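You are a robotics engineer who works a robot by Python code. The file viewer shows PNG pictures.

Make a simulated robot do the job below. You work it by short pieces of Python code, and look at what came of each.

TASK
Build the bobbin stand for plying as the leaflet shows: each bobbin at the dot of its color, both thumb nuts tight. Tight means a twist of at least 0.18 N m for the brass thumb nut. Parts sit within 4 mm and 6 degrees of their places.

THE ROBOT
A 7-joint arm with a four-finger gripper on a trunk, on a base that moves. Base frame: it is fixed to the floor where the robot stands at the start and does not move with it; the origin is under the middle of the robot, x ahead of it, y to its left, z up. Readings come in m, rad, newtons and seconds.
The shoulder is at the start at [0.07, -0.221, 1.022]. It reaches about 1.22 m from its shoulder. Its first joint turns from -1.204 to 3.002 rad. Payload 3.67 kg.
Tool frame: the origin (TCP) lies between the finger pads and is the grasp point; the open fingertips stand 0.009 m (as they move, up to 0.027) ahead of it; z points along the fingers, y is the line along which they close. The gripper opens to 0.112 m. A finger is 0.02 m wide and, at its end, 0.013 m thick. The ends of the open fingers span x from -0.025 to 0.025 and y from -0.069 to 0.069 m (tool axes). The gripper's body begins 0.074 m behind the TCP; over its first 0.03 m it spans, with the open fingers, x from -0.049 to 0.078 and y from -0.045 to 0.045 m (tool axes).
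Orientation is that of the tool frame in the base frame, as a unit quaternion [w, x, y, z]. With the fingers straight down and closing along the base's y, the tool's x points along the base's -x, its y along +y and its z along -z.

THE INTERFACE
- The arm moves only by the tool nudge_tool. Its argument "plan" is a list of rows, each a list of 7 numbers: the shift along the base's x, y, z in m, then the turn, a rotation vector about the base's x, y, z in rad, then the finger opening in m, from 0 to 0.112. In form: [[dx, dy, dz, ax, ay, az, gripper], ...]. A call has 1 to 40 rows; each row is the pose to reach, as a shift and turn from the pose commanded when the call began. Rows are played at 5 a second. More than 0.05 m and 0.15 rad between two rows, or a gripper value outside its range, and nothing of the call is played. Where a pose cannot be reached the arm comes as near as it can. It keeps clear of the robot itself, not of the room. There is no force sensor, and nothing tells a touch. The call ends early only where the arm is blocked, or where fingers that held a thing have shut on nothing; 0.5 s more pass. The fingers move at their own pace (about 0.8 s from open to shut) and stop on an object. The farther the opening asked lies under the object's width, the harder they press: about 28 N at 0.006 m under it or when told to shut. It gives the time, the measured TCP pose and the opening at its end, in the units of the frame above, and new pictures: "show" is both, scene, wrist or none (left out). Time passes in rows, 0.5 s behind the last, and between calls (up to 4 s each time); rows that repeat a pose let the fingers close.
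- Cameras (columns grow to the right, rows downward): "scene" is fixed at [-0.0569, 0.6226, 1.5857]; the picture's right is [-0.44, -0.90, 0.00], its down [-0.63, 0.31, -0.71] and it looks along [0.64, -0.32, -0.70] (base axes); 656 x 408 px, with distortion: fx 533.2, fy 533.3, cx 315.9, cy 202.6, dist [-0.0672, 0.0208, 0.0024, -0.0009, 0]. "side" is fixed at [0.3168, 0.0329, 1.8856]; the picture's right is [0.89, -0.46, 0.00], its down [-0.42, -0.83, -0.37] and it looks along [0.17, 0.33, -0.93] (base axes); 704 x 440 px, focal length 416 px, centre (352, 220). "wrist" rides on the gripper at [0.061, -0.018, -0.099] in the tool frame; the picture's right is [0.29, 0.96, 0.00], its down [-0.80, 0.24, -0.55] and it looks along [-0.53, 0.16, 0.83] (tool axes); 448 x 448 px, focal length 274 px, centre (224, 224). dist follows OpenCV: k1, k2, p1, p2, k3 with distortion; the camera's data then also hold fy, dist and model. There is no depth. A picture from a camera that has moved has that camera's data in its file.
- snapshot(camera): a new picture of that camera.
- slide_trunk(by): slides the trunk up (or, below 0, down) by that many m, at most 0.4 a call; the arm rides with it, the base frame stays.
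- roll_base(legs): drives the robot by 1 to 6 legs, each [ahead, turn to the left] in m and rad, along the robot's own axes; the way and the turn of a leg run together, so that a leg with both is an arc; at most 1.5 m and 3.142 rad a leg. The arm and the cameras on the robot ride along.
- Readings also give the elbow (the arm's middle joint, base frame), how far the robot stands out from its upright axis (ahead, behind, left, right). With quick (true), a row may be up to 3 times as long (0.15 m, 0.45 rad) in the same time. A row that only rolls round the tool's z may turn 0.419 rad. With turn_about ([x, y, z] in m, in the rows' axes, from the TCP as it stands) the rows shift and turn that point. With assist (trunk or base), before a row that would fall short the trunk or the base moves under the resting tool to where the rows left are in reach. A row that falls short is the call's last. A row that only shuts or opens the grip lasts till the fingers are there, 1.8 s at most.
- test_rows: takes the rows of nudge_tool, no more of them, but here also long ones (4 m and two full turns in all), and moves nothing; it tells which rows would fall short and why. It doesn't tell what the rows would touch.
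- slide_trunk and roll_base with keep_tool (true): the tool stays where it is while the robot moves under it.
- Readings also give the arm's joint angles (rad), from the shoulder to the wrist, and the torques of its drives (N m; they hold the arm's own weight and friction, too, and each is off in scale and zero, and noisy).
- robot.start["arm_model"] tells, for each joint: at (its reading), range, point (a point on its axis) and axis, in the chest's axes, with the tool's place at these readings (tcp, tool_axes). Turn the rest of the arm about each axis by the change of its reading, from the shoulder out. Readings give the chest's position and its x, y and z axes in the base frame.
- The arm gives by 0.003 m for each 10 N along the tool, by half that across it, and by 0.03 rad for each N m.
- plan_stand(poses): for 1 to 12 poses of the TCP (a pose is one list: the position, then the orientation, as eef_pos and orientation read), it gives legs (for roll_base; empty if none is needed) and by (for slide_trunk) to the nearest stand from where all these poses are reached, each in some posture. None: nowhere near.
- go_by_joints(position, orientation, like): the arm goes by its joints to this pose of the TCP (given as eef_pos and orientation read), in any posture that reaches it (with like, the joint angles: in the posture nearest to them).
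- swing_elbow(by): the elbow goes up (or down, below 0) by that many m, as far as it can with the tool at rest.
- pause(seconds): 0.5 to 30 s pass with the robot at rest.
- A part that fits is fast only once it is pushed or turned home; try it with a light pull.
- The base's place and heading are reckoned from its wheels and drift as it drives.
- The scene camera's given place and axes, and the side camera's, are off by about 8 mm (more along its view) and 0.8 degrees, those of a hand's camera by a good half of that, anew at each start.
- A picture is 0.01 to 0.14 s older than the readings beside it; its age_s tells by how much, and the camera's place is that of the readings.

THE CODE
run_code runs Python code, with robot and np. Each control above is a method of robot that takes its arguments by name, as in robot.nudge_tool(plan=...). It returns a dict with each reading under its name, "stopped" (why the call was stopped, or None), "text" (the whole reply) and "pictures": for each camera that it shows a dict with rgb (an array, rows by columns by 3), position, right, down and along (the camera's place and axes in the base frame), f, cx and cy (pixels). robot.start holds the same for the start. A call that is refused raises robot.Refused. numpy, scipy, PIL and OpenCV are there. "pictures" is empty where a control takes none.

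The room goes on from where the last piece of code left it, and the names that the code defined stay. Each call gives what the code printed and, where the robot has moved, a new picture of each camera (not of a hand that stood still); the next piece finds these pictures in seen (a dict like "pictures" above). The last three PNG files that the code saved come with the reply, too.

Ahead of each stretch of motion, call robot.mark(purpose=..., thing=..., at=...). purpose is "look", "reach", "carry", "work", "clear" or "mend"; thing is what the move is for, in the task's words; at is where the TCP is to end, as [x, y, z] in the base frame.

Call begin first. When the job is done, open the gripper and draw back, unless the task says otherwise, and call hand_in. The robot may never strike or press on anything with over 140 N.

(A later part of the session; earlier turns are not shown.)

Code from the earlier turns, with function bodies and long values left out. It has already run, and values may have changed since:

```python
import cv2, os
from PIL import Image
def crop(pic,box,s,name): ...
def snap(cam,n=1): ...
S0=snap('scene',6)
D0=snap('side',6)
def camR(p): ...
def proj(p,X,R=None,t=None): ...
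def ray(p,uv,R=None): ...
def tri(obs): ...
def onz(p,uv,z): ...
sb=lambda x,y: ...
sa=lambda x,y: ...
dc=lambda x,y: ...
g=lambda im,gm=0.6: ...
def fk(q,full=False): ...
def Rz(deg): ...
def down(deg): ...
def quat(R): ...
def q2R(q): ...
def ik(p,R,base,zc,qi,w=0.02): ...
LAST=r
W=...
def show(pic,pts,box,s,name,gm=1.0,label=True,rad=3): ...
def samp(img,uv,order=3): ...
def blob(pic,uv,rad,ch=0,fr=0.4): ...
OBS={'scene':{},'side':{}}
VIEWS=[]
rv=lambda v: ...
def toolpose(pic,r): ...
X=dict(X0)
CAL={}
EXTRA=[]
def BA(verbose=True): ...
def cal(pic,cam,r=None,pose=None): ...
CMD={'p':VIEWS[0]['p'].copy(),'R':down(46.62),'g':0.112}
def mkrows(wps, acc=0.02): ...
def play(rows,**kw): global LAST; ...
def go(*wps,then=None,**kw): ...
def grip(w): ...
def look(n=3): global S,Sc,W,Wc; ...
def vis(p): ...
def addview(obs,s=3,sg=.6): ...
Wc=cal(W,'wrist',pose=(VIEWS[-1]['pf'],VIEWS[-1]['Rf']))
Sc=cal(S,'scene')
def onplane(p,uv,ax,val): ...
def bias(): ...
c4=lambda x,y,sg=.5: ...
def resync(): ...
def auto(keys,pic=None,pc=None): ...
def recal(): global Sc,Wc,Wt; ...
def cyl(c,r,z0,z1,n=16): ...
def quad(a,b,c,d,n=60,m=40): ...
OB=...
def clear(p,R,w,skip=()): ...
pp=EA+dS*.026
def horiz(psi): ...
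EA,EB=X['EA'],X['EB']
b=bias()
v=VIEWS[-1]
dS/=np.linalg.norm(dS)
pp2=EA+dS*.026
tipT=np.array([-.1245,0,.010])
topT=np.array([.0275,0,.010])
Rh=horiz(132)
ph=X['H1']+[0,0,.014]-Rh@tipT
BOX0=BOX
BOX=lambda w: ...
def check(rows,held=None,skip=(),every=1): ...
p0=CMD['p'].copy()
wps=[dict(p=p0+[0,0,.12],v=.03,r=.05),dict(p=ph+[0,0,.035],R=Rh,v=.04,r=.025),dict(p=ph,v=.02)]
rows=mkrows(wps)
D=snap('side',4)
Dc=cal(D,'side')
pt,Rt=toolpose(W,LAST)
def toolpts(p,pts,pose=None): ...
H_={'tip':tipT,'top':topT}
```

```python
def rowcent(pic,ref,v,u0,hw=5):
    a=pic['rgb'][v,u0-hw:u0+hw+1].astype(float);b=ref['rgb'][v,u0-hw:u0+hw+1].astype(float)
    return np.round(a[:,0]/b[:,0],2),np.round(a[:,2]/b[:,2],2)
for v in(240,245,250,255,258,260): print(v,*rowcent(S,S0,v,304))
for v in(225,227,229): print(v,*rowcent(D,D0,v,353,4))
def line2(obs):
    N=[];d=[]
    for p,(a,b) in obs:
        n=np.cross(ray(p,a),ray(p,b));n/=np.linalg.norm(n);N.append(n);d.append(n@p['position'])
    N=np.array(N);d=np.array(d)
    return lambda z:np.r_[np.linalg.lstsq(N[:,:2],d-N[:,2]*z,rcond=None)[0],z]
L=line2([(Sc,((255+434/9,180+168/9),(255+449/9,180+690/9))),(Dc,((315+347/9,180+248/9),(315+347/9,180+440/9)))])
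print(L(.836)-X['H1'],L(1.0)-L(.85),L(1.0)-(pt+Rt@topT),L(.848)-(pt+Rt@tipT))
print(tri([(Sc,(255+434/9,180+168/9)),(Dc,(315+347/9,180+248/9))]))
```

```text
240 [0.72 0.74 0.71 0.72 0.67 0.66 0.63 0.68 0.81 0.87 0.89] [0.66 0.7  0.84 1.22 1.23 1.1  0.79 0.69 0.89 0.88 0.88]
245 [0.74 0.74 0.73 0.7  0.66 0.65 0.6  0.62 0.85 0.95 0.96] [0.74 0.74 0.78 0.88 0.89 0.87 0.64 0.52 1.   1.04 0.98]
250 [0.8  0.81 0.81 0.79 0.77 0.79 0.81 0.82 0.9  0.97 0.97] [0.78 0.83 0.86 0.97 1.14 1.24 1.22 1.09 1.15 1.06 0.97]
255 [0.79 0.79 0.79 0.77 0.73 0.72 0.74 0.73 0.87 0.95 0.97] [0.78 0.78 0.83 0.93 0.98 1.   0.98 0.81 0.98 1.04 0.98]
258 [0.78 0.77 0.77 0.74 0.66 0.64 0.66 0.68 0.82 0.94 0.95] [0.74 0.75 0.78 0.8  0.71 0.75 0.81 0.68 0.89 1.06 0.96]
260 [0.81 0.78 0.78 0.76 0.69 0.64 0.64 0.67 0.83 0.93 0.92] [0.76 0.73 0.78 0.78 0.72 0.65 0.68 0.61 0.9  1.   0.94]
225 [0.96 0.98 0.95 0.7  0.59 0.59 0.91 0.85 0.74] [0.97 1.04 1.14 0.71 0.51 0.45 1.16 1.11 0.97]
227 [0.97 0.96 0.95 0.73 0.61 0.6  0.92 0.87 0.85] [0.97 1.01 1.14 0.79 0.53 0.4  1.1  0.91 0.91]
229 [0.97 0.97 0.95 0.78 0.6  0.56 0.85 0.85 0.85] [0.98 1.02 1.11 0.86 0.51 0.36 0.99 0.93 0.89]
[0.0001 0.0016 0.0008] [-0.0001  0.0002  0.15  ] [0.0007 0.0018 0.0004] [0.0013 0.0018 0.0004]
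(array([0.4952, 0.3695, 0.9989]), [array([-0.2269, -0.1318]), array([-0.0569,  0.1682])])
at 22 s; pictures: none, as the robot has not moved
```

```python
def jac(r):
    p,R,pts,axs=fk(np.array(r['joint angles']),True);Rb=np.array(r['chest axes']).T
    return Rb@np.cross(axs,p-pts).T,Rb@axs.T
SG=np.array([1.2,1.,.7,.7,.15,.15,.1])
def force(r,r0):
    J,_=jac(r);dt=np.array(r['joint torques'])-r0['joint torques']
    F=np.linalg.lstsq(J.T/SG[:,None],-dt/SG,rcond=None)[0];print('   F on tool',np.round(F,1),'dtau',np.round(dt,2));return F
REF=LAST;p0=CMD['p'].copy()
robot.mark(purpose="work",thing="spindle into the left hole",at=list(map(float,p0+[0,-.0012,-.038])))
go(dict(p=p0+[0,-.0012,-.005],v=.008),dict(p=p0+[0,-.0012,-.027],v=.006));force(LAST,REF)
look();D=snap('side',3);Dc=cal(D,'side')
show(Sc,{**vis(Sc),**toolpts(Sc,H_)},(255,180,355,290),7,'b.png',.8);show(Dc,{**vis(Dc),**toolpts(Dc,H_)},(315,180,415,280),7,'c.png',.8)
```

```text
5 rows t 24.0 pos [0.5008, 0.36, 0.9463] err mm [-1.   1.3 -0.4] mrad [-4.9 -4.  -1. ] w 0.0071 
   q [2.299, 0.592, 0.136, 2.121, 1.182, -1.143, 0.284] tau [34.26, -11.9, 8.26, 0.65, 0.27, -1.93, 0.46] chest 1.1012
   F on tool [ 2.3  0.3 -0.3] dtau [-0.9  -0.71  0.08  2.34 -0.19 -0.23  0.  ]
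at 24 s; pictures: scene, wrist, side, b.png, c.png
```

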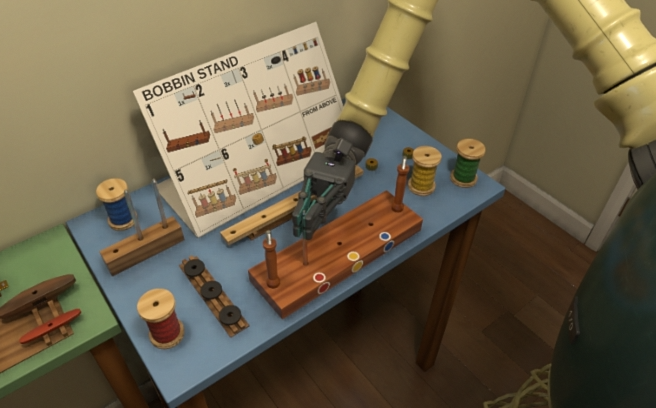

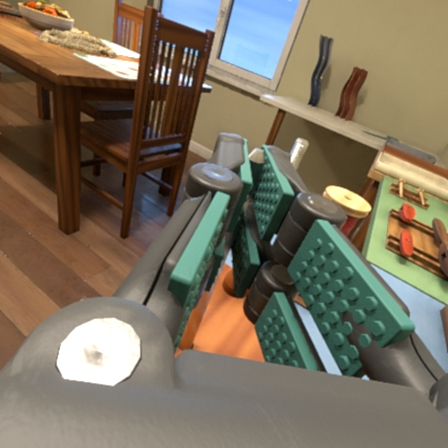

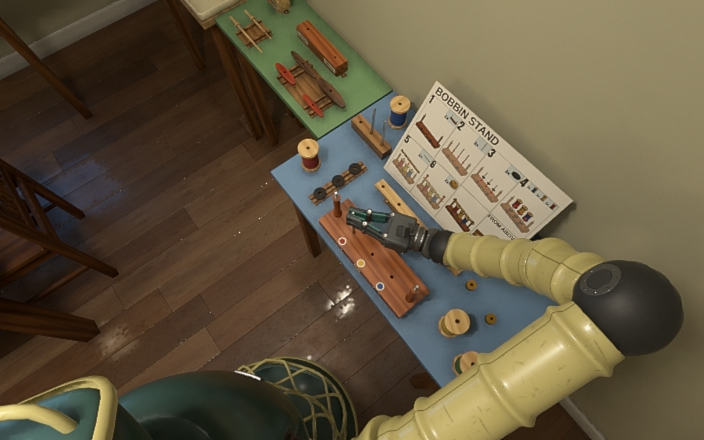

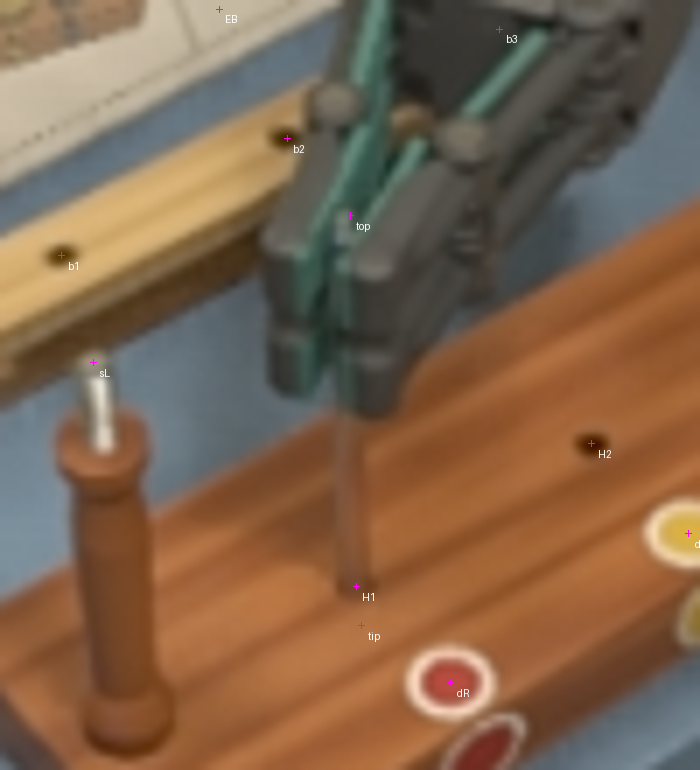

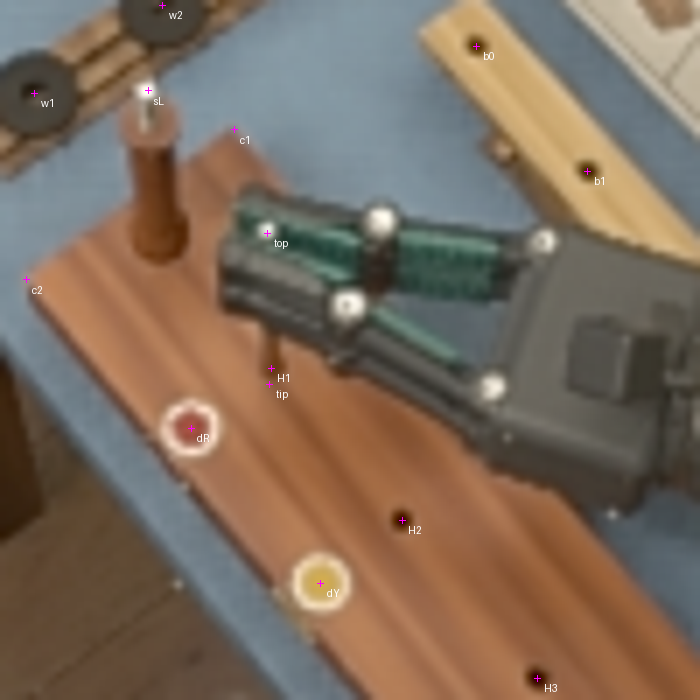

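```python
REF=LAST
go(dict(p=CMD['p']+[0,-.0006,-.011],v=.005));F=force(LAST,REF)
if F[2]<5:
    go(dict(p=CMD['p']+[0,0,-.005],v=.004));F=force(LAST,REF)
look();D=snap('side',3);Dc=cal(D,'side')
show(Sc,{**vis(Sc),**toolpts(Sc,H_)},(255,180,355,290),7,'b.png',.8);show(Wc,{**vis(Wc),**toolpts(Wc,H_)},(160,110,330,370),4,'c.png',.8)
```

```text
3 rows t 24.9 pos [0.5025, 0.3596, 0.9362] err mm [0.7 1.5 0.5] mrad [ 2.  -2.4 -1.6] w 0.0076 
   q [2.274, 0.597, 0.143, 2.115, 1.178, -1.145, 0.265] tau [32.74, -11.11, 6.87, 0.76, -0.2, -1.2, 0.54] chest 1.1013
   F on tool [-0.1  1.7  3.5] dtau [-1.52  0.79 -1.39  0.11 -0.47  0.73  0.08]
2 rows t 25.5 pos [0.5023, 0.3594, 0.9361] err mm [0.5 1.3 5.4] mrad [ 5.3 -5.5  0.3] w 0.0076 
   q [2.272, 0.59, 0.138, 2.112, 1.182, -1.155, 0.26] tau [24.31, -12.63, 1.84, 1.29, -0.86, 1.89, 0.48] chest 1.1019
   F on tool [ 0.5  0.6 18. ] dtau [-9.95 -0.73 -6.42  0.64 -1.13  3.82  0.02]
at 26 s; pictures: scene, wrist, side, b.png, c.png
```

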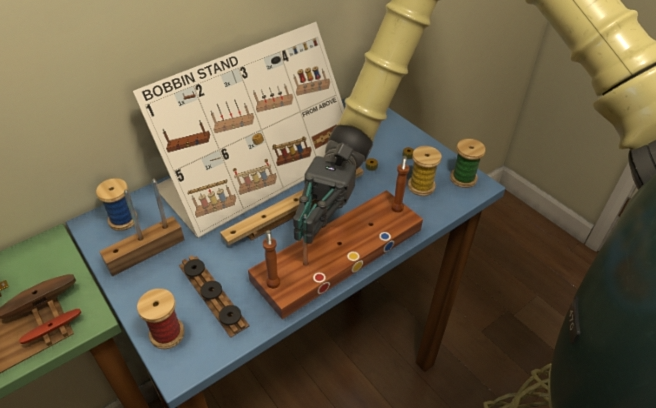

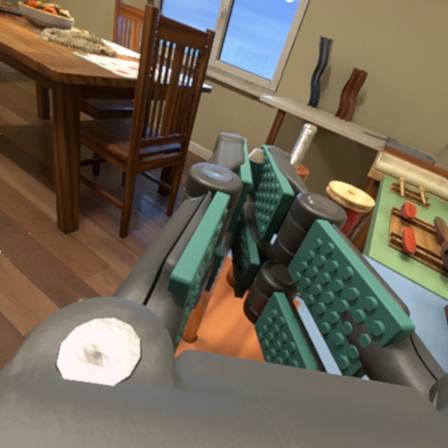

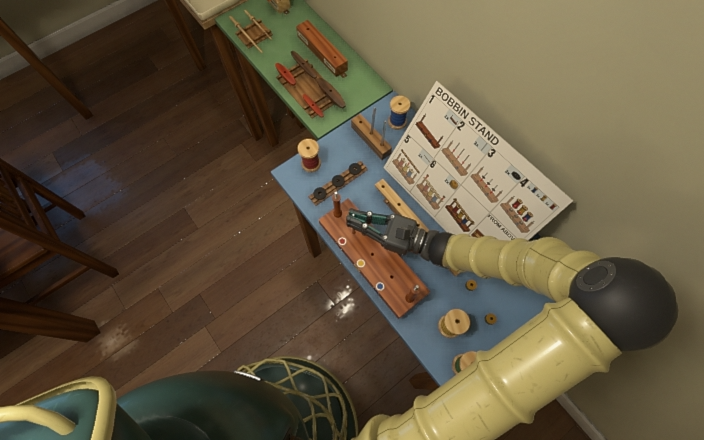

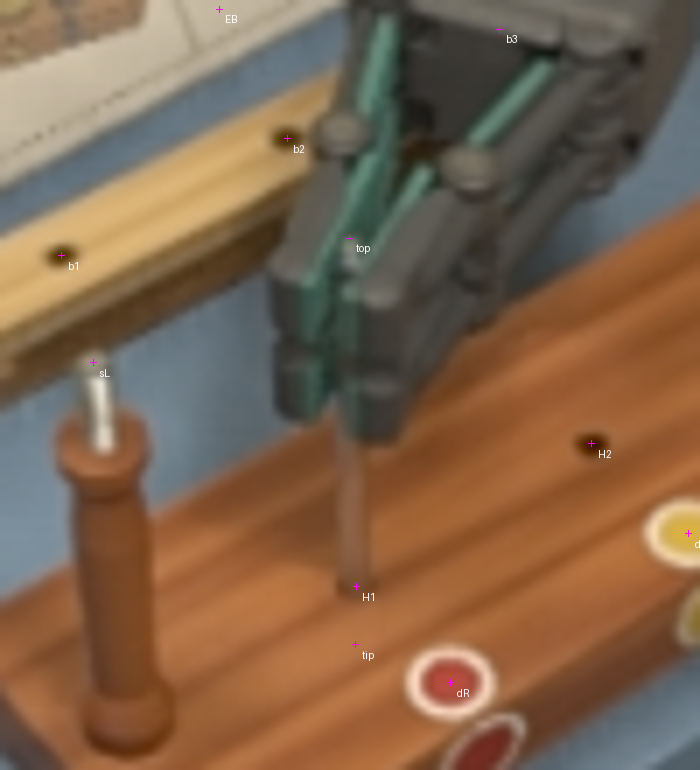

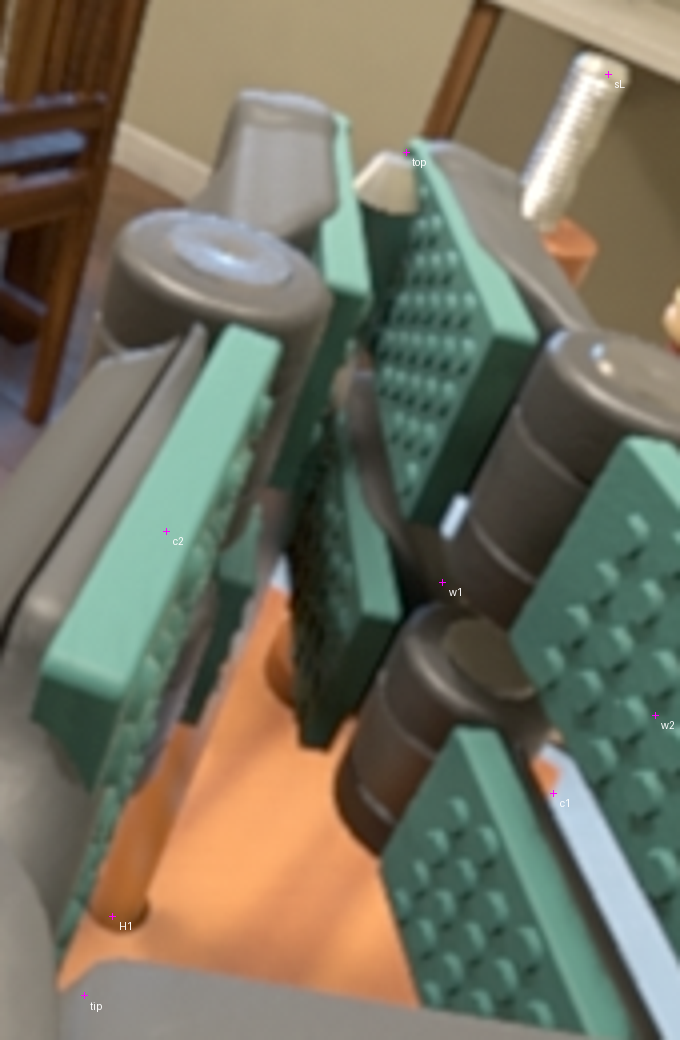

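```python
WB=W;RB=LAST
robot.mark(purpose="work",thing="spindle: light pull",at=list(map(float,CMD['p']+[0,0,.008])))
go(dict(p=CMD['p']+[0,0,.008],v=.005));F=force(LAST,REF)
look();print(toolpose(W,LAST)[0],toolpose(WB,RB)[0])
```

```text
2 rows t 26.4 pos [0.501, 0.3586, 0.9381] err mm [-0.8  0.5 -0.6] mrad [ 1.4 -3.7  1.6] w 0.0076 
   q [2.279, 0.593, 0.136, 2.117, 1.182, -1.15, 0.264] tau [35.48, -11.23, 8.19, 1.14, 0.02, -2.27, 0.71] chest 1.1024
   F on tool [ 0.   2.2 -1.3] dtau [ 1.22  0.67 -0.07  0.49 -0.25 -0.34  0.25]
[0.5004 0.3583 0.9376] [0.5014 0.3598 0.9359]
at 26 s; pictures: scene, wrist, side
```

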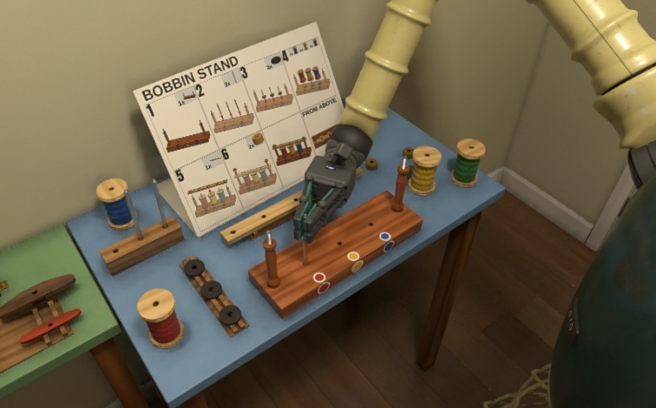

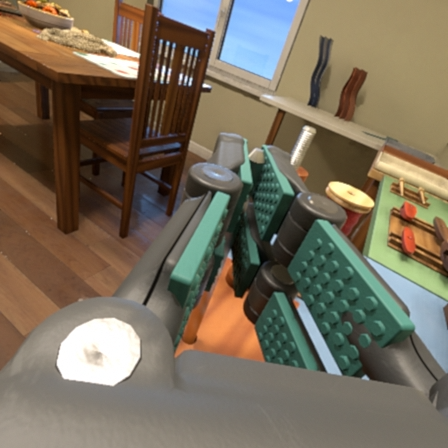

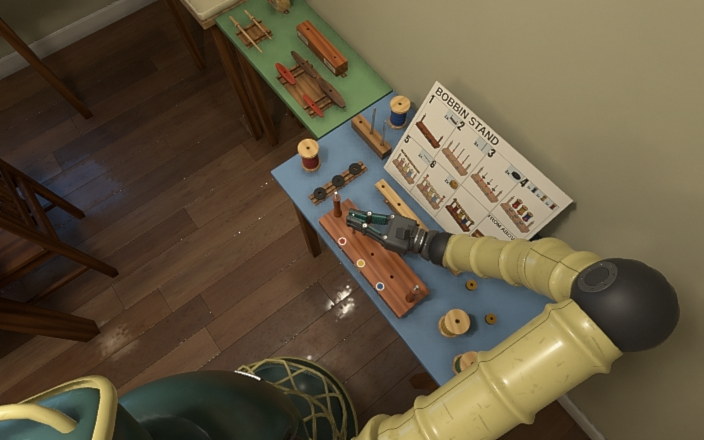

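```python
WU=W
robot.mark(purpose="work",thing="spindle: press home",at=list(map(float,CMD['p']+[0,0,-.003])))
go(dict(p=CMD['p']+[0,0,-.0135],v=.004));F=force(LAST,REF)
look();print(toolpose(W,LAST)[0],toolpose(WB,RB)[0])
def shift(A,B,box,m=8):
    a=cv2.resize(A['rgb'],None,fx=6,fy=6,interpolation=cv2.INTER_CUBIC);b=cv2.resize(B['rgb'],None,fx=6,fy=6,interpolation=cv2.INTER_CUBIC)
    x0,y0,x1,y1=[6*v for v in box];m*=6
    r=cv2.matchTemplate(b[y0-m:y1+m,x0-m:x1+m],a[y0:y1,x0:x1],cv2.TM_CCOEFF_NORMED);_,mx,_,l=cv2.minMaxLoc(r);return (np.array(l)-m)/6,round(mx,3)
for nm,bx in dict(stud=(298,120,322,145),top=(249,146,265,165),red=(335,176,378,205),chair=(60,20,200,130)).items(): print(nm,shift(WB,WU,bx),shift(WB,W,bx))
```

```text
4 rows t 27.6 pos [0.4994, 0.3602, 0.9335] err mm [-2.4  2.1  8.3] mrad [17.5  4.6  5.3] w 0.0076 
   q [2.255, 0.597, 0.15, 2.107, 1.18, -1.161, 0.253] tau [19.68, -13.06, -2.18, 0.59, -1.44, 4.43, 0.51] chest 1.1038
   F on tool [ 0.1  0.3 29.5] dtau [-14.58  -1.16 -10.44  -0.06  -1.71   6.36   0.05]
[0.4992 0.3603 0.933 ] [0.5014 0.3598 0.9359]
stud (array([-0.6667,  1.8333]), 0.934) (array([-0.6667,  3.6667]), 0.865)
top (array([0., 0.]), 1.0) (array([ 1.3333, -5.8333]), 0.88)
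red (array([-0.6667,  0.6667]), 0.996) (array([0.3333, 1.3333]), 0.987)
chair (array([-0.1667, -0.1667]), 0.996) (array([-0.5   ,  4.1667]), 0.991)
at 28 s; pictures: scene, wrist, side
```

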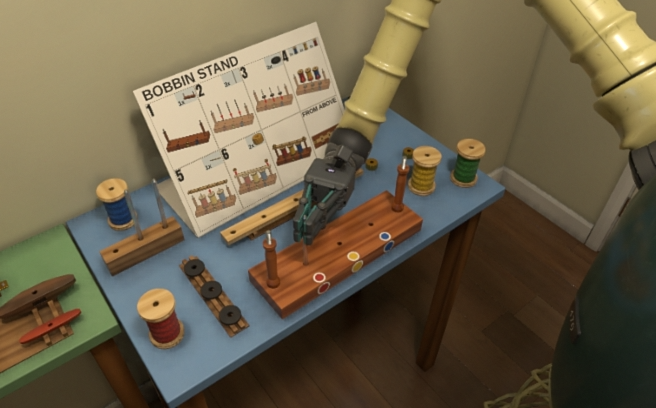

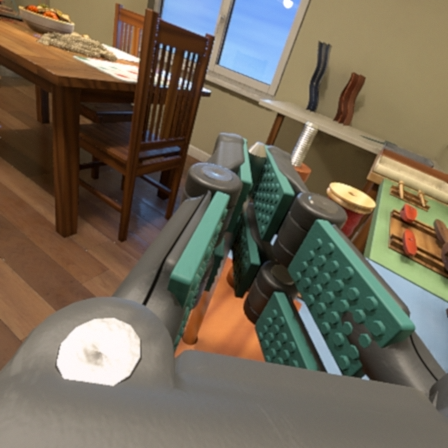

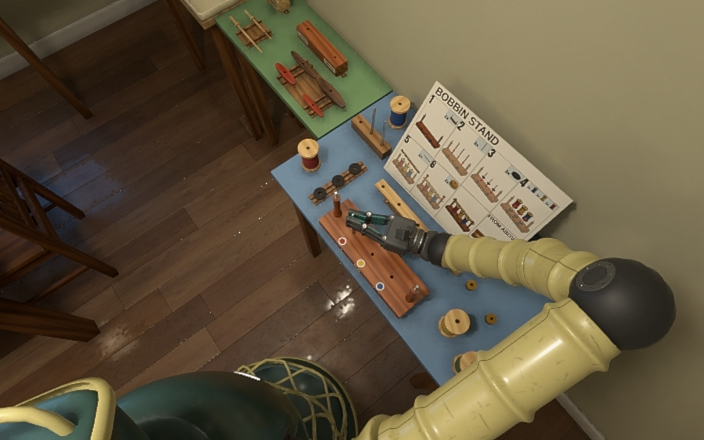

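```python
WB2=W;RB2=LAST;SB2=S
robot.mark(purpose="work",thing="spindle: light pull",at=[float(CMD['p'][0]),float(CMD['p'][1]),.9375])
go(dict(p=[CMD['p'][0],CMD['p'][1],.9375],v=.006));F=force(LAST,REF)
look();print(toolpose(W,LAST)[0],toolpose(WB2,RB2)[0])
for nm,bx in dict(stud=(298,120,322,145),top=(249,140,265,160),red=(335,176,378,205),chair=(60,20,200,130)).items(): print(nm,shift(WB2,W,bx),shift(WU,W,bx))
print(shift(S0,S,(305,268,335,298)))
```

```text
3 rows t 28.6 pos [0.4991, 0.3596, 0.9371] err mm [-2.7  1.5 -0.4] mrad [8.  4.2 4.8] w 0.0076 
   q [2.271, 0.599, 0.147, 2.114, 1.18, -1.152, 0.265] tau [35.03, -9.27, 6.83, -0.42, 0.3, -1.67, 0.69] chest 1.1027
   F on tool [-3.3  2.7  0.7] dtau [ 0.77  2.63 -1.43 -1.07  0.03  0.26  0.23]
[0.4996 0.3606 0.9368] [0.4992 0.3603 0.933 ]
stud (array([-5.3333,  8.    ]), 0.87) (array([-1.    ,  1.1667]), 0.963)
top (array([ 0.3333, -0.1667]), 0.996) (array([ 1.5, -6. ]), 0.804)
red (array([-0.8333,  1.    ]), 0.986) (array([0.3333, 1.8333]), 0.997)
chair (array([-0.1667, -0.6667]), 0.992) (array([-0.3333,  3.6667]), 0.993)
(array([0., 0.]), 0.996)
at 29 s; pictures: scene, wrist, side
```

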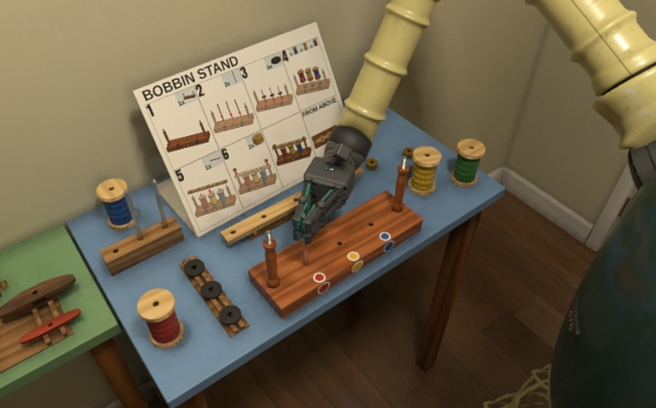

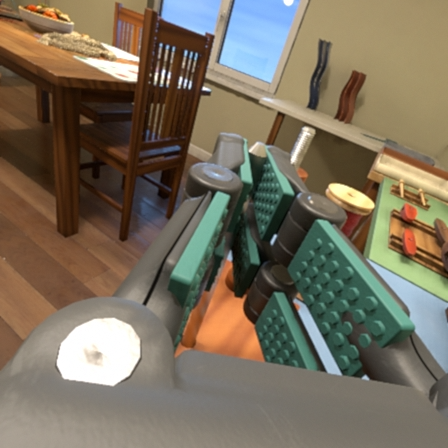

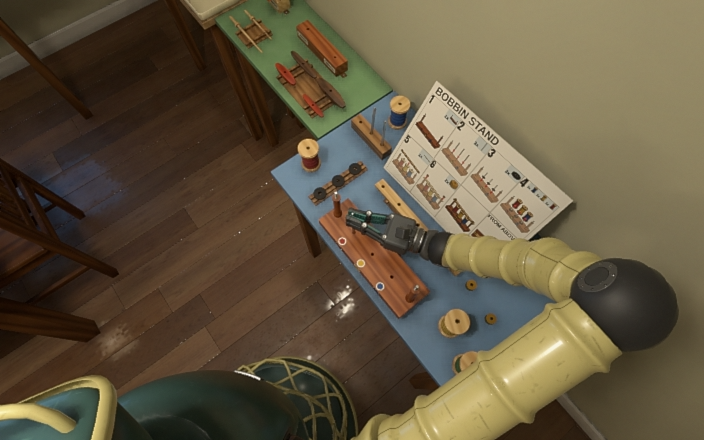

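```python
def diag(psi,al):
    p,a=np.radians([psi,al]);z=np.array([np.sin(a)*np.cos(p),np.sin(a)*np.sin(p),-np.cos(a)]);x=np.array([-np.cos(a)*np.cos(p),-np.cos(a)*np.sin(p),-np.sin(a)]);return np.array([x,np.cross(z,x),z]).T
OB['sp1']=cyl(X['H1'],.004,.84,.964)
R3=diag(35,40)
def spgrasp(t,f,R):
    d=(f-t)/np.linalg.norm(f-t);c=t+d*.032;c=c+R[:,1]*((f-c)@R[:,1]);return c-R@[0,0,.005]
p3=spgrasp(X['t3'],X['f3'],R3);print(p3,clear(p3,R3,.026,['t3']))
robot.mark(purpose="clear",thing="spindle",at=list(map(float,CMD['p']+[0,0,.07])))
go(dict(p=CMD['p']+[.001,0,-.004],v=.004),then=.028)
p0=CMD['p'].copy()
wps=[dict(p=p0+[.015,-.017,.10],v=.035,r=.035),dict(p=p3-R3[:,2]*.085+[0,0,.02],R=R3,g=.026,r=.04),dict(p=p3,v=.022)]
rows=mkrows(wps);check(rows,skip=['t3'],every=2);print(robot.test_rows(plan=rows)['text'])
```

```text
[0.6887 0.5659 0.9303] [(0.0089, 't2', 'fing'), (0.0114, 't2', 'knuck'), (0.023, 'leaf', 'fing'), (0.0361, 'leaf', 'knuck')]
3 rows t 29.4 pos [0.5022, 0.3587, 0.9321] err mm [-0.6  0.6 -1.4] mrad [-0.9  5.   2.2] w 0.0277 
   q [2.265, 0.595, 0.145, 2.108, 1.176, -1.152, 0.271] tau [35.43, -10.75, 7.64, 0.22, 0.47, -1.77, 0.37] chest 1.1028
0 [0.505 0.356 0.946] [(0.0, 'sp1', 'fing'), (0.0259, 'sp1', 'knuck')] 
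2 [0.515 0.346 1.009] [(0.0202, 'sp1', 'fing'), (0.0428, 'sp1', 'knuck')] 
4 [0.528 0.358 1.03 ] [(0.0349, 'sp1', 'fing'), (0.0578, 'sp1', 'knuck')] 
6 [0.541 0.376 1.03 ] [(0.0325, 'sp1', 'fing'), (0.0621, 'sp1', 'knuck')] 
8 [0.554 0.396 1.028] [(0.0496, 'sp1', 'fing'), (0.0685, 'sL', 'fing')] 
10 [0.567 0.417 1.026] [(0.0644, 'sL', 'fing'), (0.065, 'sp1', 'fing')] 
12 [0.58  0.437 1.025] [(0.0668, 'sL', 'fing'), (0.0788, 'sp1', 'fing')] 
14 [0.593 0.457 1.023] [(0.082, 'sL', 'fing'), (0.1007, 'sp1', 'fing')] 
16 [0.607 0.477 1.021] [(0.1037, 'sL', 'fing'), (0.1115, 'sL', 'knuck')] 
18 [0.62  0.498 1.019] [(0.1004, 't2', 'fing'), (0.1013, 'sL', 'cam')] 
20 [0.633 0.517 1.015] [(0.0805, 't2', 'fing'), (0.0857, 'sL', 'cam')] 
22 [0.644 0.531 1.007] [(0.0626, 't2', 'fing'), (0.0772, 'sL', 'cam')] 
24 [0.665 0.549 0.975] [(0.0224, 't2', 'fing'), (0.049, 'leaf', 'fing')] 
26 [0.684 0.563 0.939] [(0.0089, 't2', 'fing'), (0.0194, 't2', 'knuck')] 
27 [0.689 0.566 0.93 ] [(0.0089, 't2', 'fing'), (0.0114, 't2', 'knuck')] 
every row is in reach
at 29 s; pictures: scene, wrist, side
```

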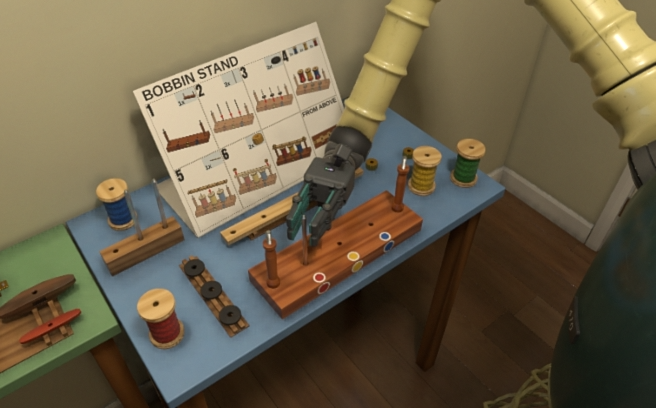

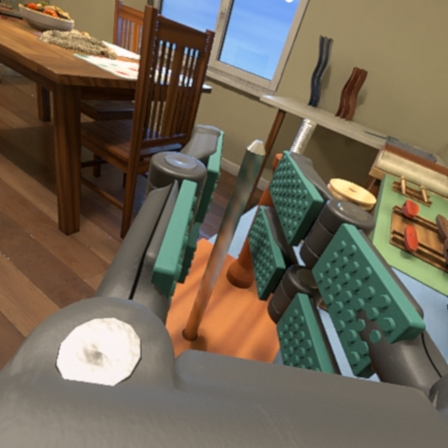

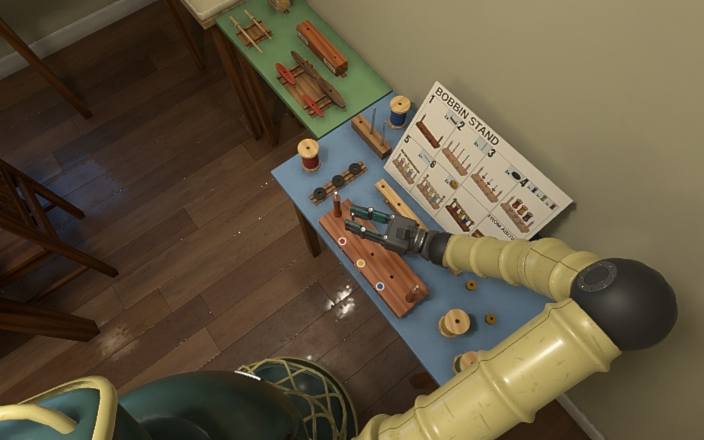

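```python
look(4);D=snap('side',4);Dc=cal(D,'side');HV=dict(W=W,S=S,D=D,r=LAST)
show(Wc,vis(Wc),(170,105,390,355),4,'a.png',.9)
im=Image.new('RGB',(1200,700));im.paste(show(Sc,vis(Sc),(260,205,320,275),10,None),(0,0));im.paste(show(Dc,vis(Dc),(325,180,385,250),10,None),(600,0));im.save('b.png')
robot.mark(purpose="reach",thing="second spindle",at=list(map(float,p3)))
play(rows)
look();show(Wc,vis(Wc),(0,0,448,448),3,'c.png',.8)
```

```text
28 rows t 37.9 pos [0.6879, 0.5673, 0.929] err mm [-0.8  1.4 -1.3] mrad [-4.3  3.5 -2.2] w 0.0277 
   q [2.407, -0.075, 0.208, 1.772, -1.658, -0.323, 1.929] tau [41.3, 6.14, -0.57, -10.46, -0.35, -0.37, 0.36] chest 1.1031
at 38 s; pictures: scene, wrist, side, a.png, b.png, c.png
```

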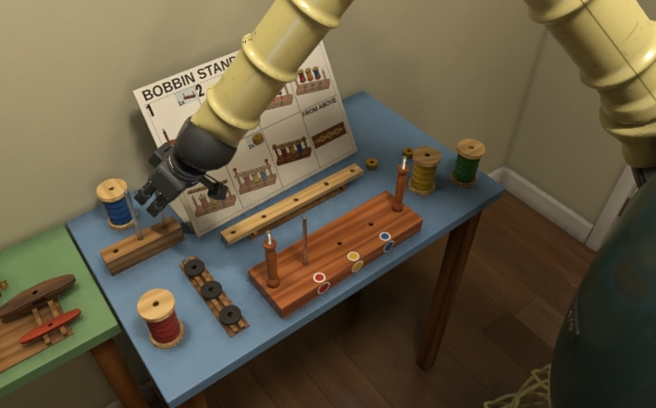

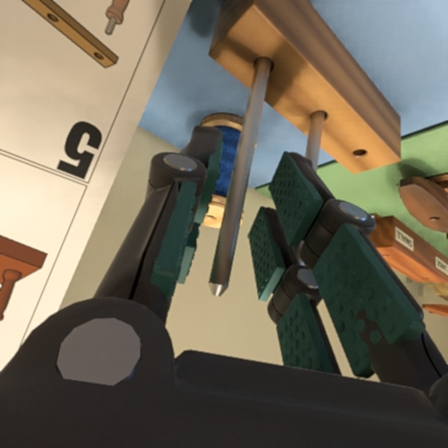

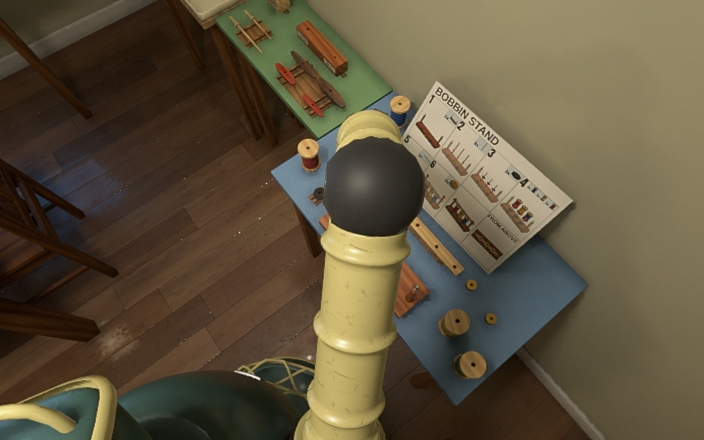

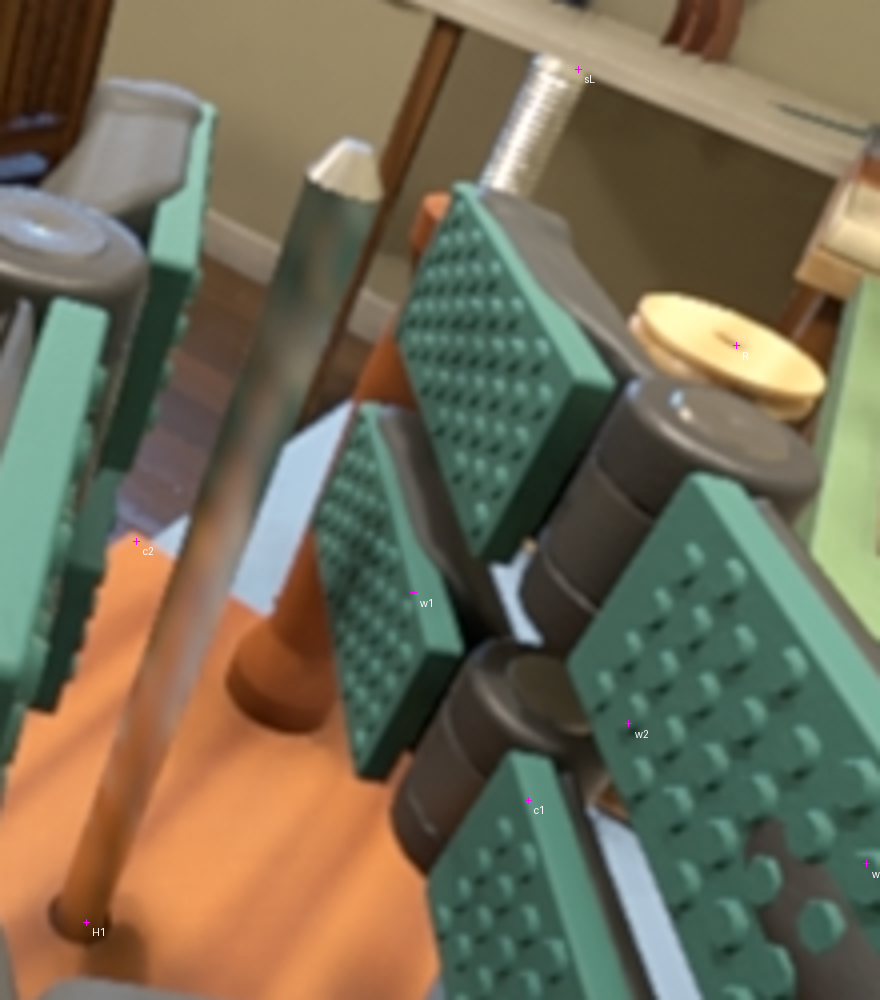

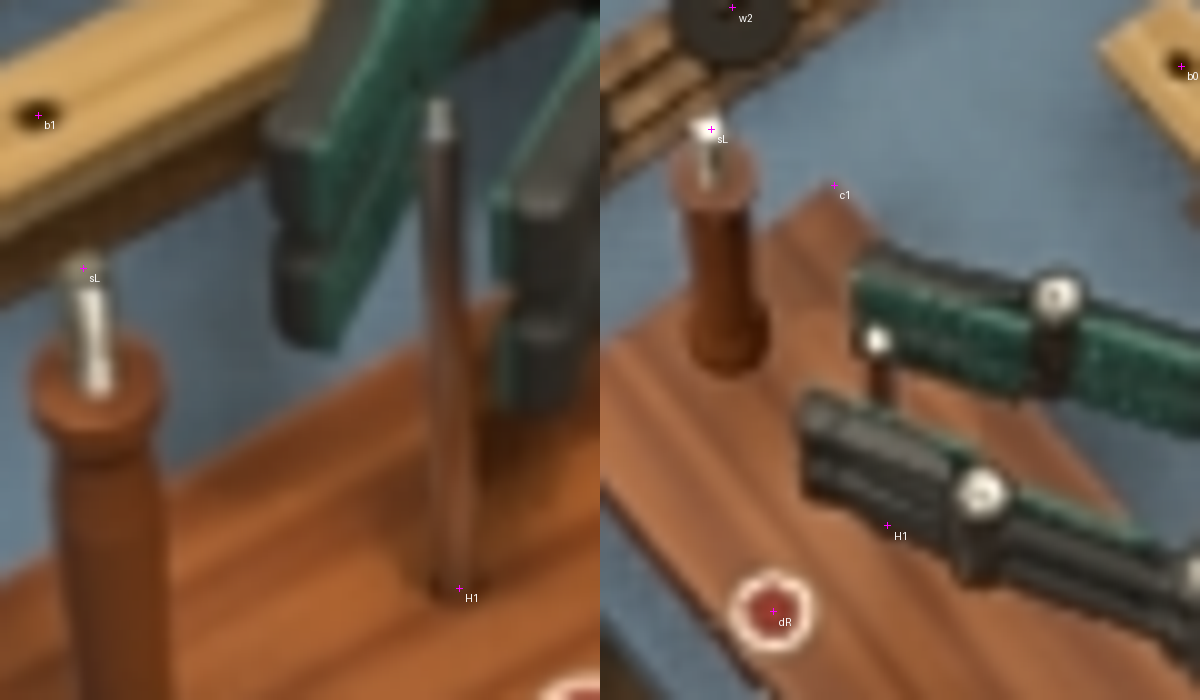

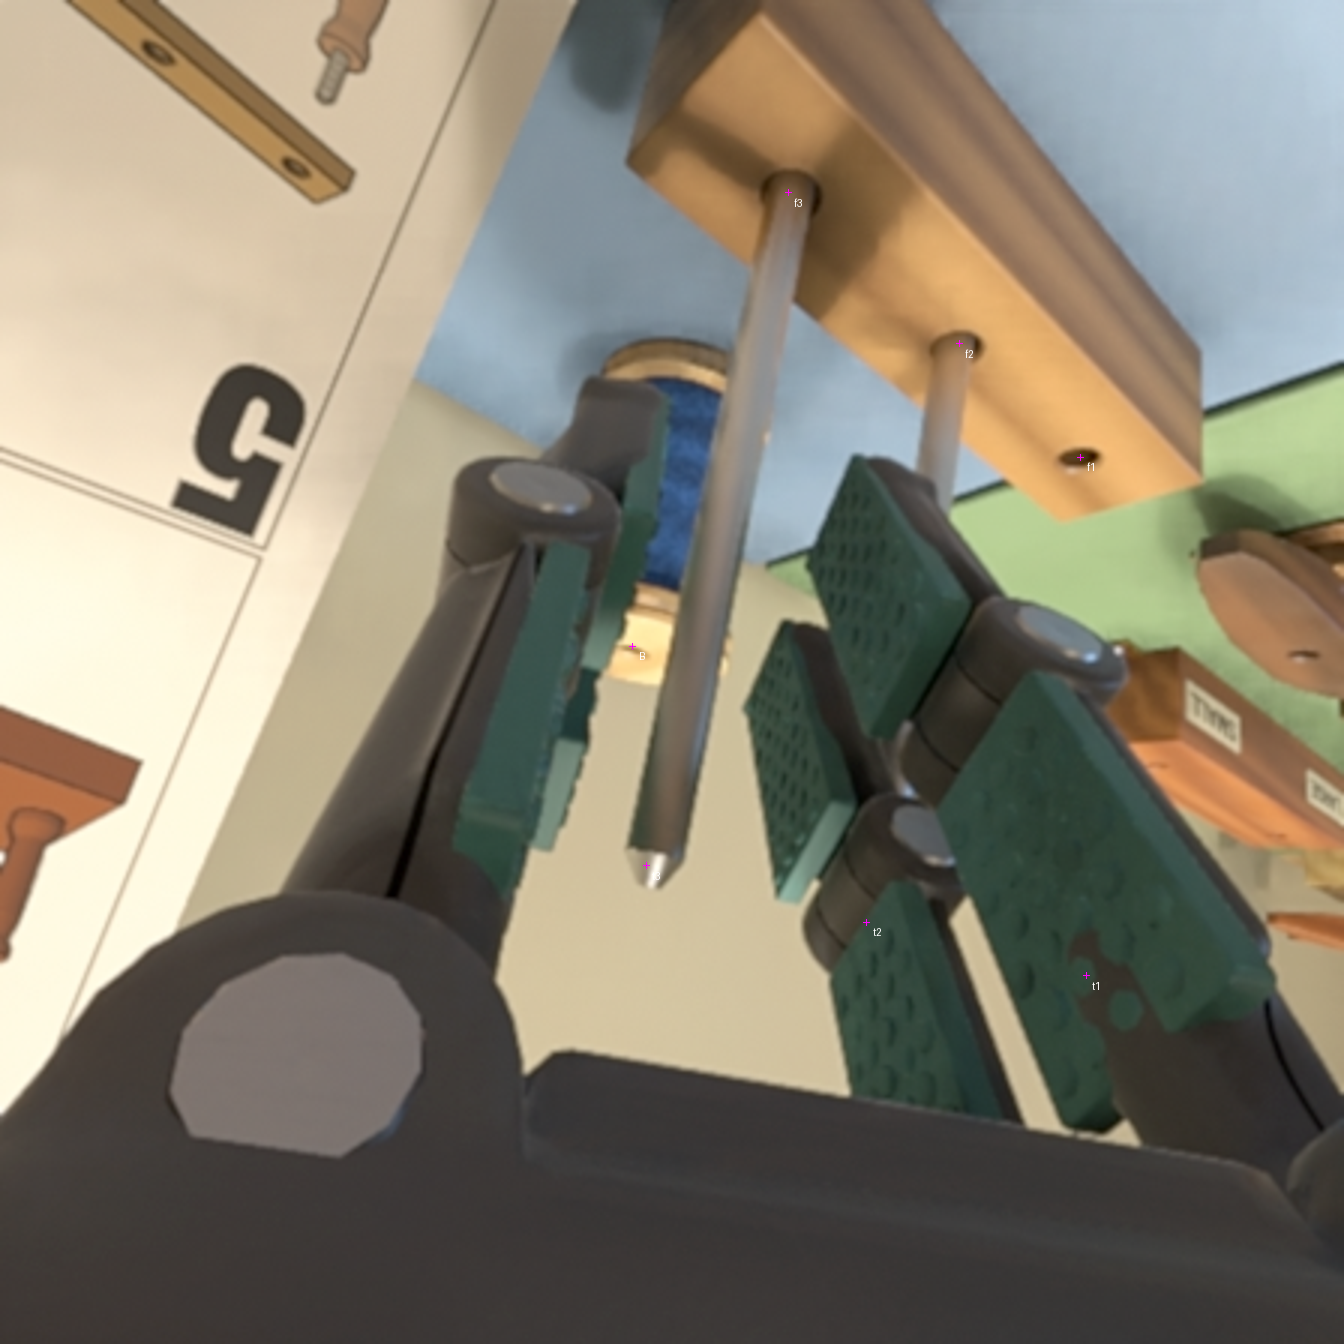

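```python
h4=lambda x,y,sg=.5:(np.array((170+x/4,105+y/4)),sg)
VIEWS.append(dict(pic=HV['W'],r=HV['r'],obs={'H1':h4(80,918),'sL':h4(560,62,.7),'R':h4(731,337),'c2':h4(135,532,.8),'p1':h4(356,144)}))
X['p1']=X['H1']+[0,0,.128];OBS['scene']['p1']=(np.array((303.8,215.5)),.4);OBS['side']['p1']=(np.array((352.7,213.7)),.3)
addview({'f3':(791,194),'f2':(957,347),'f1':(1079,461,.4),'B':(630,652,.8),'t3':(651,887,.8)})
EXTRA.append(lambda P:np.r_[(P('sL')+P('sR')-2*P('H2'))[:2],(P('H1')+P('H3')-2*P('H2'))[:2],(P('b0')+P('b4')-2*P('b2'))[:2],(P('b1')+P('b3')-2*P('b2'))[:2],
   np.cross(P('sL')-P('sR'),P('H1')-P('H3'))[2]/.3,np.linalg.norm(P('sL')-P('sR'))-np.linalg.norm(P('b0')-P('b4')),np.linalg.norm(P('H1')-P('H3'))-np.linalg.norm(P('b1')-P('b3'))]/.0003)
BA();recal();v=VIEWS[-1]
for k in ['H1','p1','H2','H3','sL','sR','t2','f2','t3','f3','B','R']:print(k,X[k],CAL['sd'][k],v['Rf'].T@(X[k]-v['pf']))
print([np.round(CAL['info'][j][3]*1e3,1) for j in range(len(VIEWS))])
dy=(v['Rf'].T@(X['f3']-v['pf']))[1]
robot.mark(purpose="reach",thing="second spindle",at=list(map(float,p3)))
if abs(dy)>.001: go(dict(p=CMD['p']+R3[:,1]*dy),then=0.0)
else: grip(0.0)
look();WG=W;show(Wc,vis(Wc),(160,30,340,320),4,'c.png',.7)
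```

```text
cost 39.4546490736835 n 217
scene [ 0.0049 -0.0065 -0.0032  0.0035 -0.0017 -0.0032] side [-0.0023 -0.0046 -0.0029  0.0021  0.0003 -0.0053]
he [-0.0047 -0.0062  0.0041  0.0041 -0.0003 -0.0018] +- [0.0005 0.0003 0.0005 0.0017 0.0018 0.0013] pads [0.0001 0.0003 0.0011 0.0002]
rms {'scene': 0.25, 'side': 0.25, 'he': 0.27, 0: 0.28, 1: 0.54, 2: 0.3, 3: 0.24, 4: 0.12, 5: 0.25, 6: 0.3, 7: 0.24}
H1 [0.4945 0.3664 0.836 ] [0.0004 0.0005 0.0006] [ 0.2699 -0.0536 -0.1023]
p1 [0.4922 0.3685 0.9623] [0.0005 0.0008 0.0006] [ 0.1898 -0.0507 -0.2   ]
H2 [0.5098 0.29   0.8361] [0.0004 0.0005 0.0007] [ 0.294  -0.1249 -0.1223]
H3 [0.5251 0.2137 0.8363] [0.0004 0.0005 0.0006] [ 0.3179 -0.1962 -0.1423]
sL [0.4807 0.4349 0.9676] [0.0004 0.0006 0.0006] [ 0.1643  0.0102 -0.1858]
sR [0.5387 0.1452 0.9675] [0.0006 0.0006 0.0007] [ 0.2558 -0.2604 -0.2611]
t2 [0.6884 0.6149 0.9586] [0.0005 0.0005 0.0018] [-0.0404  0.0387 -0.0045]
f2 [0.6835 0.6176 0.8402] [0.0004 0.0006 0.0007] [0.0371 0.0439 0.0851]
t3 [0.6897 0.5642 0.961 ] [0.0009 0.0009 0.0006] [-0.0203 -0.0036 -0.0241]
f3 [0.6922 0.5686 0.8402] [0.0006 0.0007 0.0007] [ 0.0533 -0.0013  0.0718]
B [0.7879 0.6389 0.8898] [0.0006 0.0006 0.0006] [-0.0698  0.0014  0.1094]
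R [0.4882 0.6286 0.8898] [0.0005 0.0007 0.0006] [ 0.1236  0.1648 -0.0514]
[array([-0.3, -0.3,  0.1, -0.8,  0.9,  0.8]), array([ -0.1,  -3.5,  -0.1,  -0.1,  -0.4, -10.1]), array([ 0.4, -0.4, -0.2, -0.8, -0.6, -0.5]), array([-0.4,  0.3,  0.2,  0.5,  0.2,  0.3]), array([-0.4, -0.2,  0.3, -0.8,  0.5,  0.6]), array([ 0.3,  0.3, -0.1,  0.9, -0.6, -0. ]), array([ 0.4,  0.3,  0.1, -1.8,  0.6, -0.6]), array([ 0.1, -0. , -0.1, -0. ,  0.2,  0.4])]
2 rows t 38.6 pos [0.6888, 0.5663, 0.9287] err mm [-0.6  1.4 -1.6] mrad [ 2.3 -1.   1.5] w 0.0079 
   q [2.409, -0.075, 0.204, 1.777, -1.693, -0.319, 1.965] tau [41.45, 5.53, -0.19, -10.82, -0.2, -0.37, 0.33] chest 1.1028
at 39 s; pictures: scene, wrist, side, c.png
```

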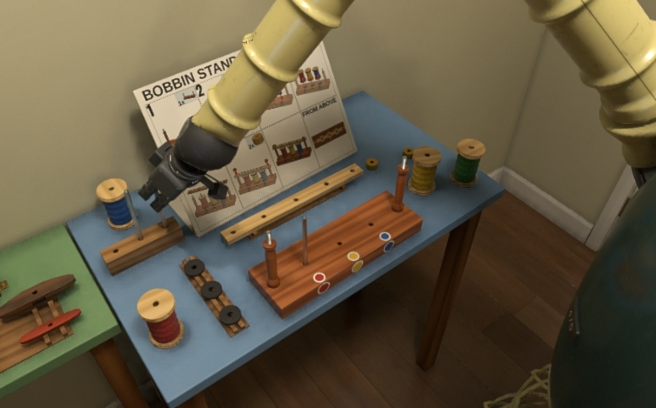

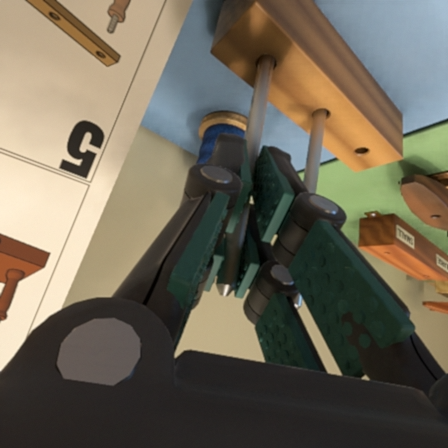

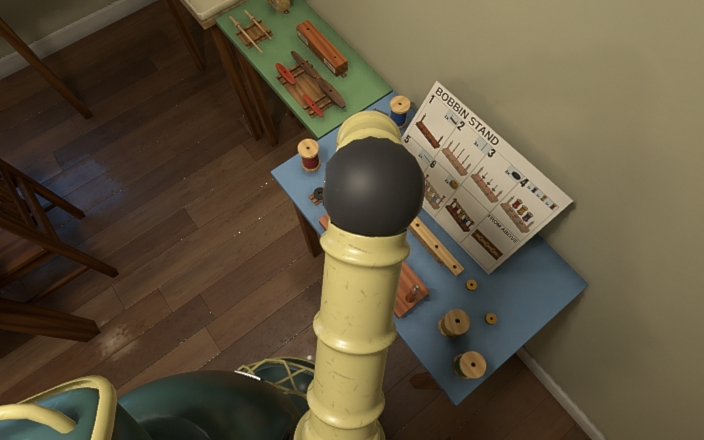

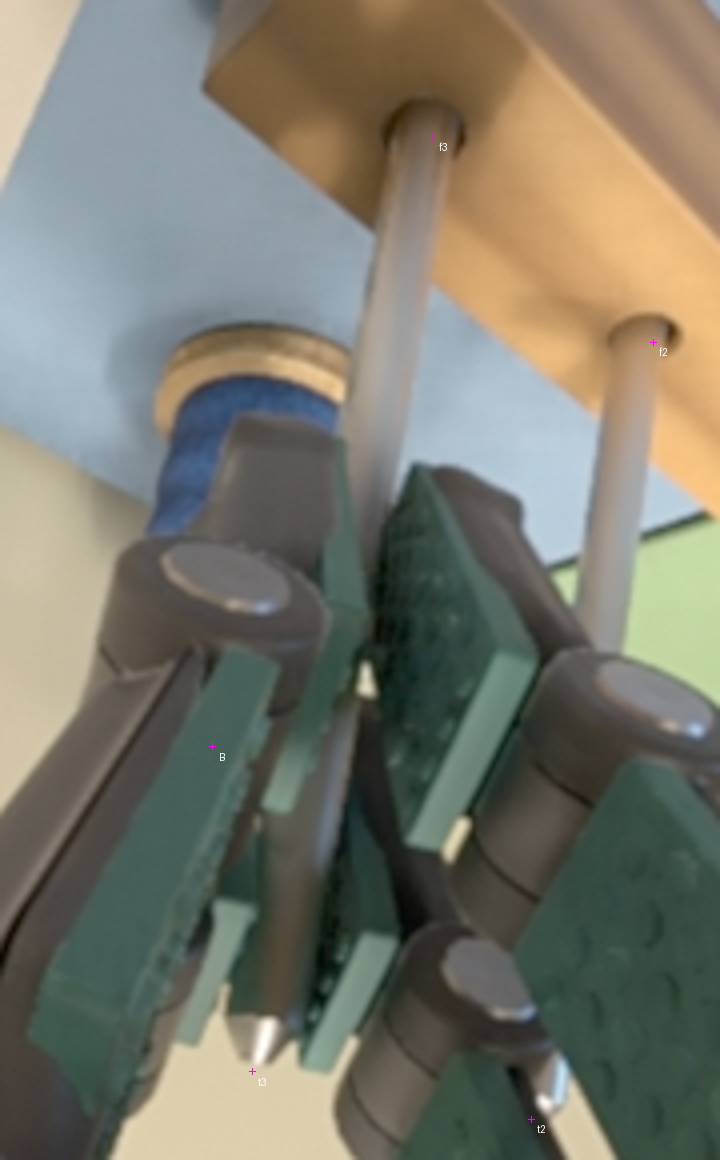

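```python
OB.pop('t3')
topT=np.array([-.0203,0,-.0241]);dT=np.array([.609,0,.793]);tipT=topT+.152*dT;H_={'tip':tipT,'top':topT}
Rh=diag(155,37.5);ph=X['H3']+[0,0,.014]-Rh@tipT
print(clear(ph-[0,0,.04],Rh,.028))
p0=CMD['p'].copy()
wps=[dict(p=p0+[0,0,.042],v=.02),dict(p=p0+[-.005,-.012,.085],v=.03,r=.03),dict(p=(p0*.6+ph*.4)*[1,1,0]+[0,0,1.04],R=diag(75,22),v=.04,r=.06),dict(p=ph+[0,0,.05],R=Rh,v=.04,r=.03),dict(p=ph,v=.02)]
rows=mkrows(wps);check(rows,(tipT,topT),every=2);print(robot.test_rows(plan=rows)['text'])
```

```text
[(0.0054, 'sR', 'knuck'), (0.0149, 'sR', 'fing'), (0.0189, 'sR', 'body'), (0.0464, 'sR', 'box')]
0 [0.689 0.565 0.944] [(0.0187, 't2', 'knuck'), (0.0192, 't2', 'fing')] (0.043, 't2')
2 [0.688 0.561 0.984] [(0.024, 't2', 'fing'), (0.0474, 'leaf', 'fing')] (0.043, 'leaf')
4 [0.676 0.535 1.018] [(0.0627, 't2', 'fing'), (0.0632, 'leaf', 'fing')] (0.04, 'leaf')
6 [0.658 0.497 1.026] [(0.0867, 'leaf', 'fing'), (0.0959, 't2', 'fing')] (0.07, 'leaf')
8 [0.64  0.458 1.033] [(0.1143, 'leaf', 'fing'), (0.1251, 'sL', 'knuck')] (0.089, 'bar')
10 [0.622 0.419 1.036] [(0.1137, 'sp1', 'knuck'), (0.1172, 'sp1', 'fing')] (0.096, 'bar')
12 [0.606 0.385 1.036] [(0.0958, 'sp1', 'fing'), (0.1045, 'sp1', 'knuck')] (0.097, 'stand')
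14 [0.59  0.35  1.033] [(0.0839, 'sp1', 'fing'), (0.1071, 'sp1', 'knuck')] (0.085, 'stand')
16 [0.574 0.316 1.03 ] [(0.0756, 'sp1', 'fing'), (0.1131, 'sp1', 'knuck')] (0.076, 'stand')
18 [0.558 0.281 1.027] [(0.0855, 'sp1', 'fing'), (0.1009, 'sR', 'knuck')] (0.071, 'stand')
20 [0.542 0.247 1.024] [(0.0708, 'sR', 'knuck'), (0.0797, 'sR', 'fing')] (0.068, 'stand')
22 [0.53  0.221 1.016] [(0.0485, 'sR', 'knuck'), (0.0539, 'sR', 'fing')] (0.06, 'stand')
24 [0.526 0.213 0.982] [(0.0184, 'sR', 'knuck'), (0.0356, 'sR', 'fing')] (0.026, 'stand')
25 [0.526 0.213 0.971] [(0.0158, 'sR', 'knuck'), (0.0313, 'sR', 'fing')] (0.014, 'stand')
every row is in reach
at 39 s; pictures: scene, wrist, side
```

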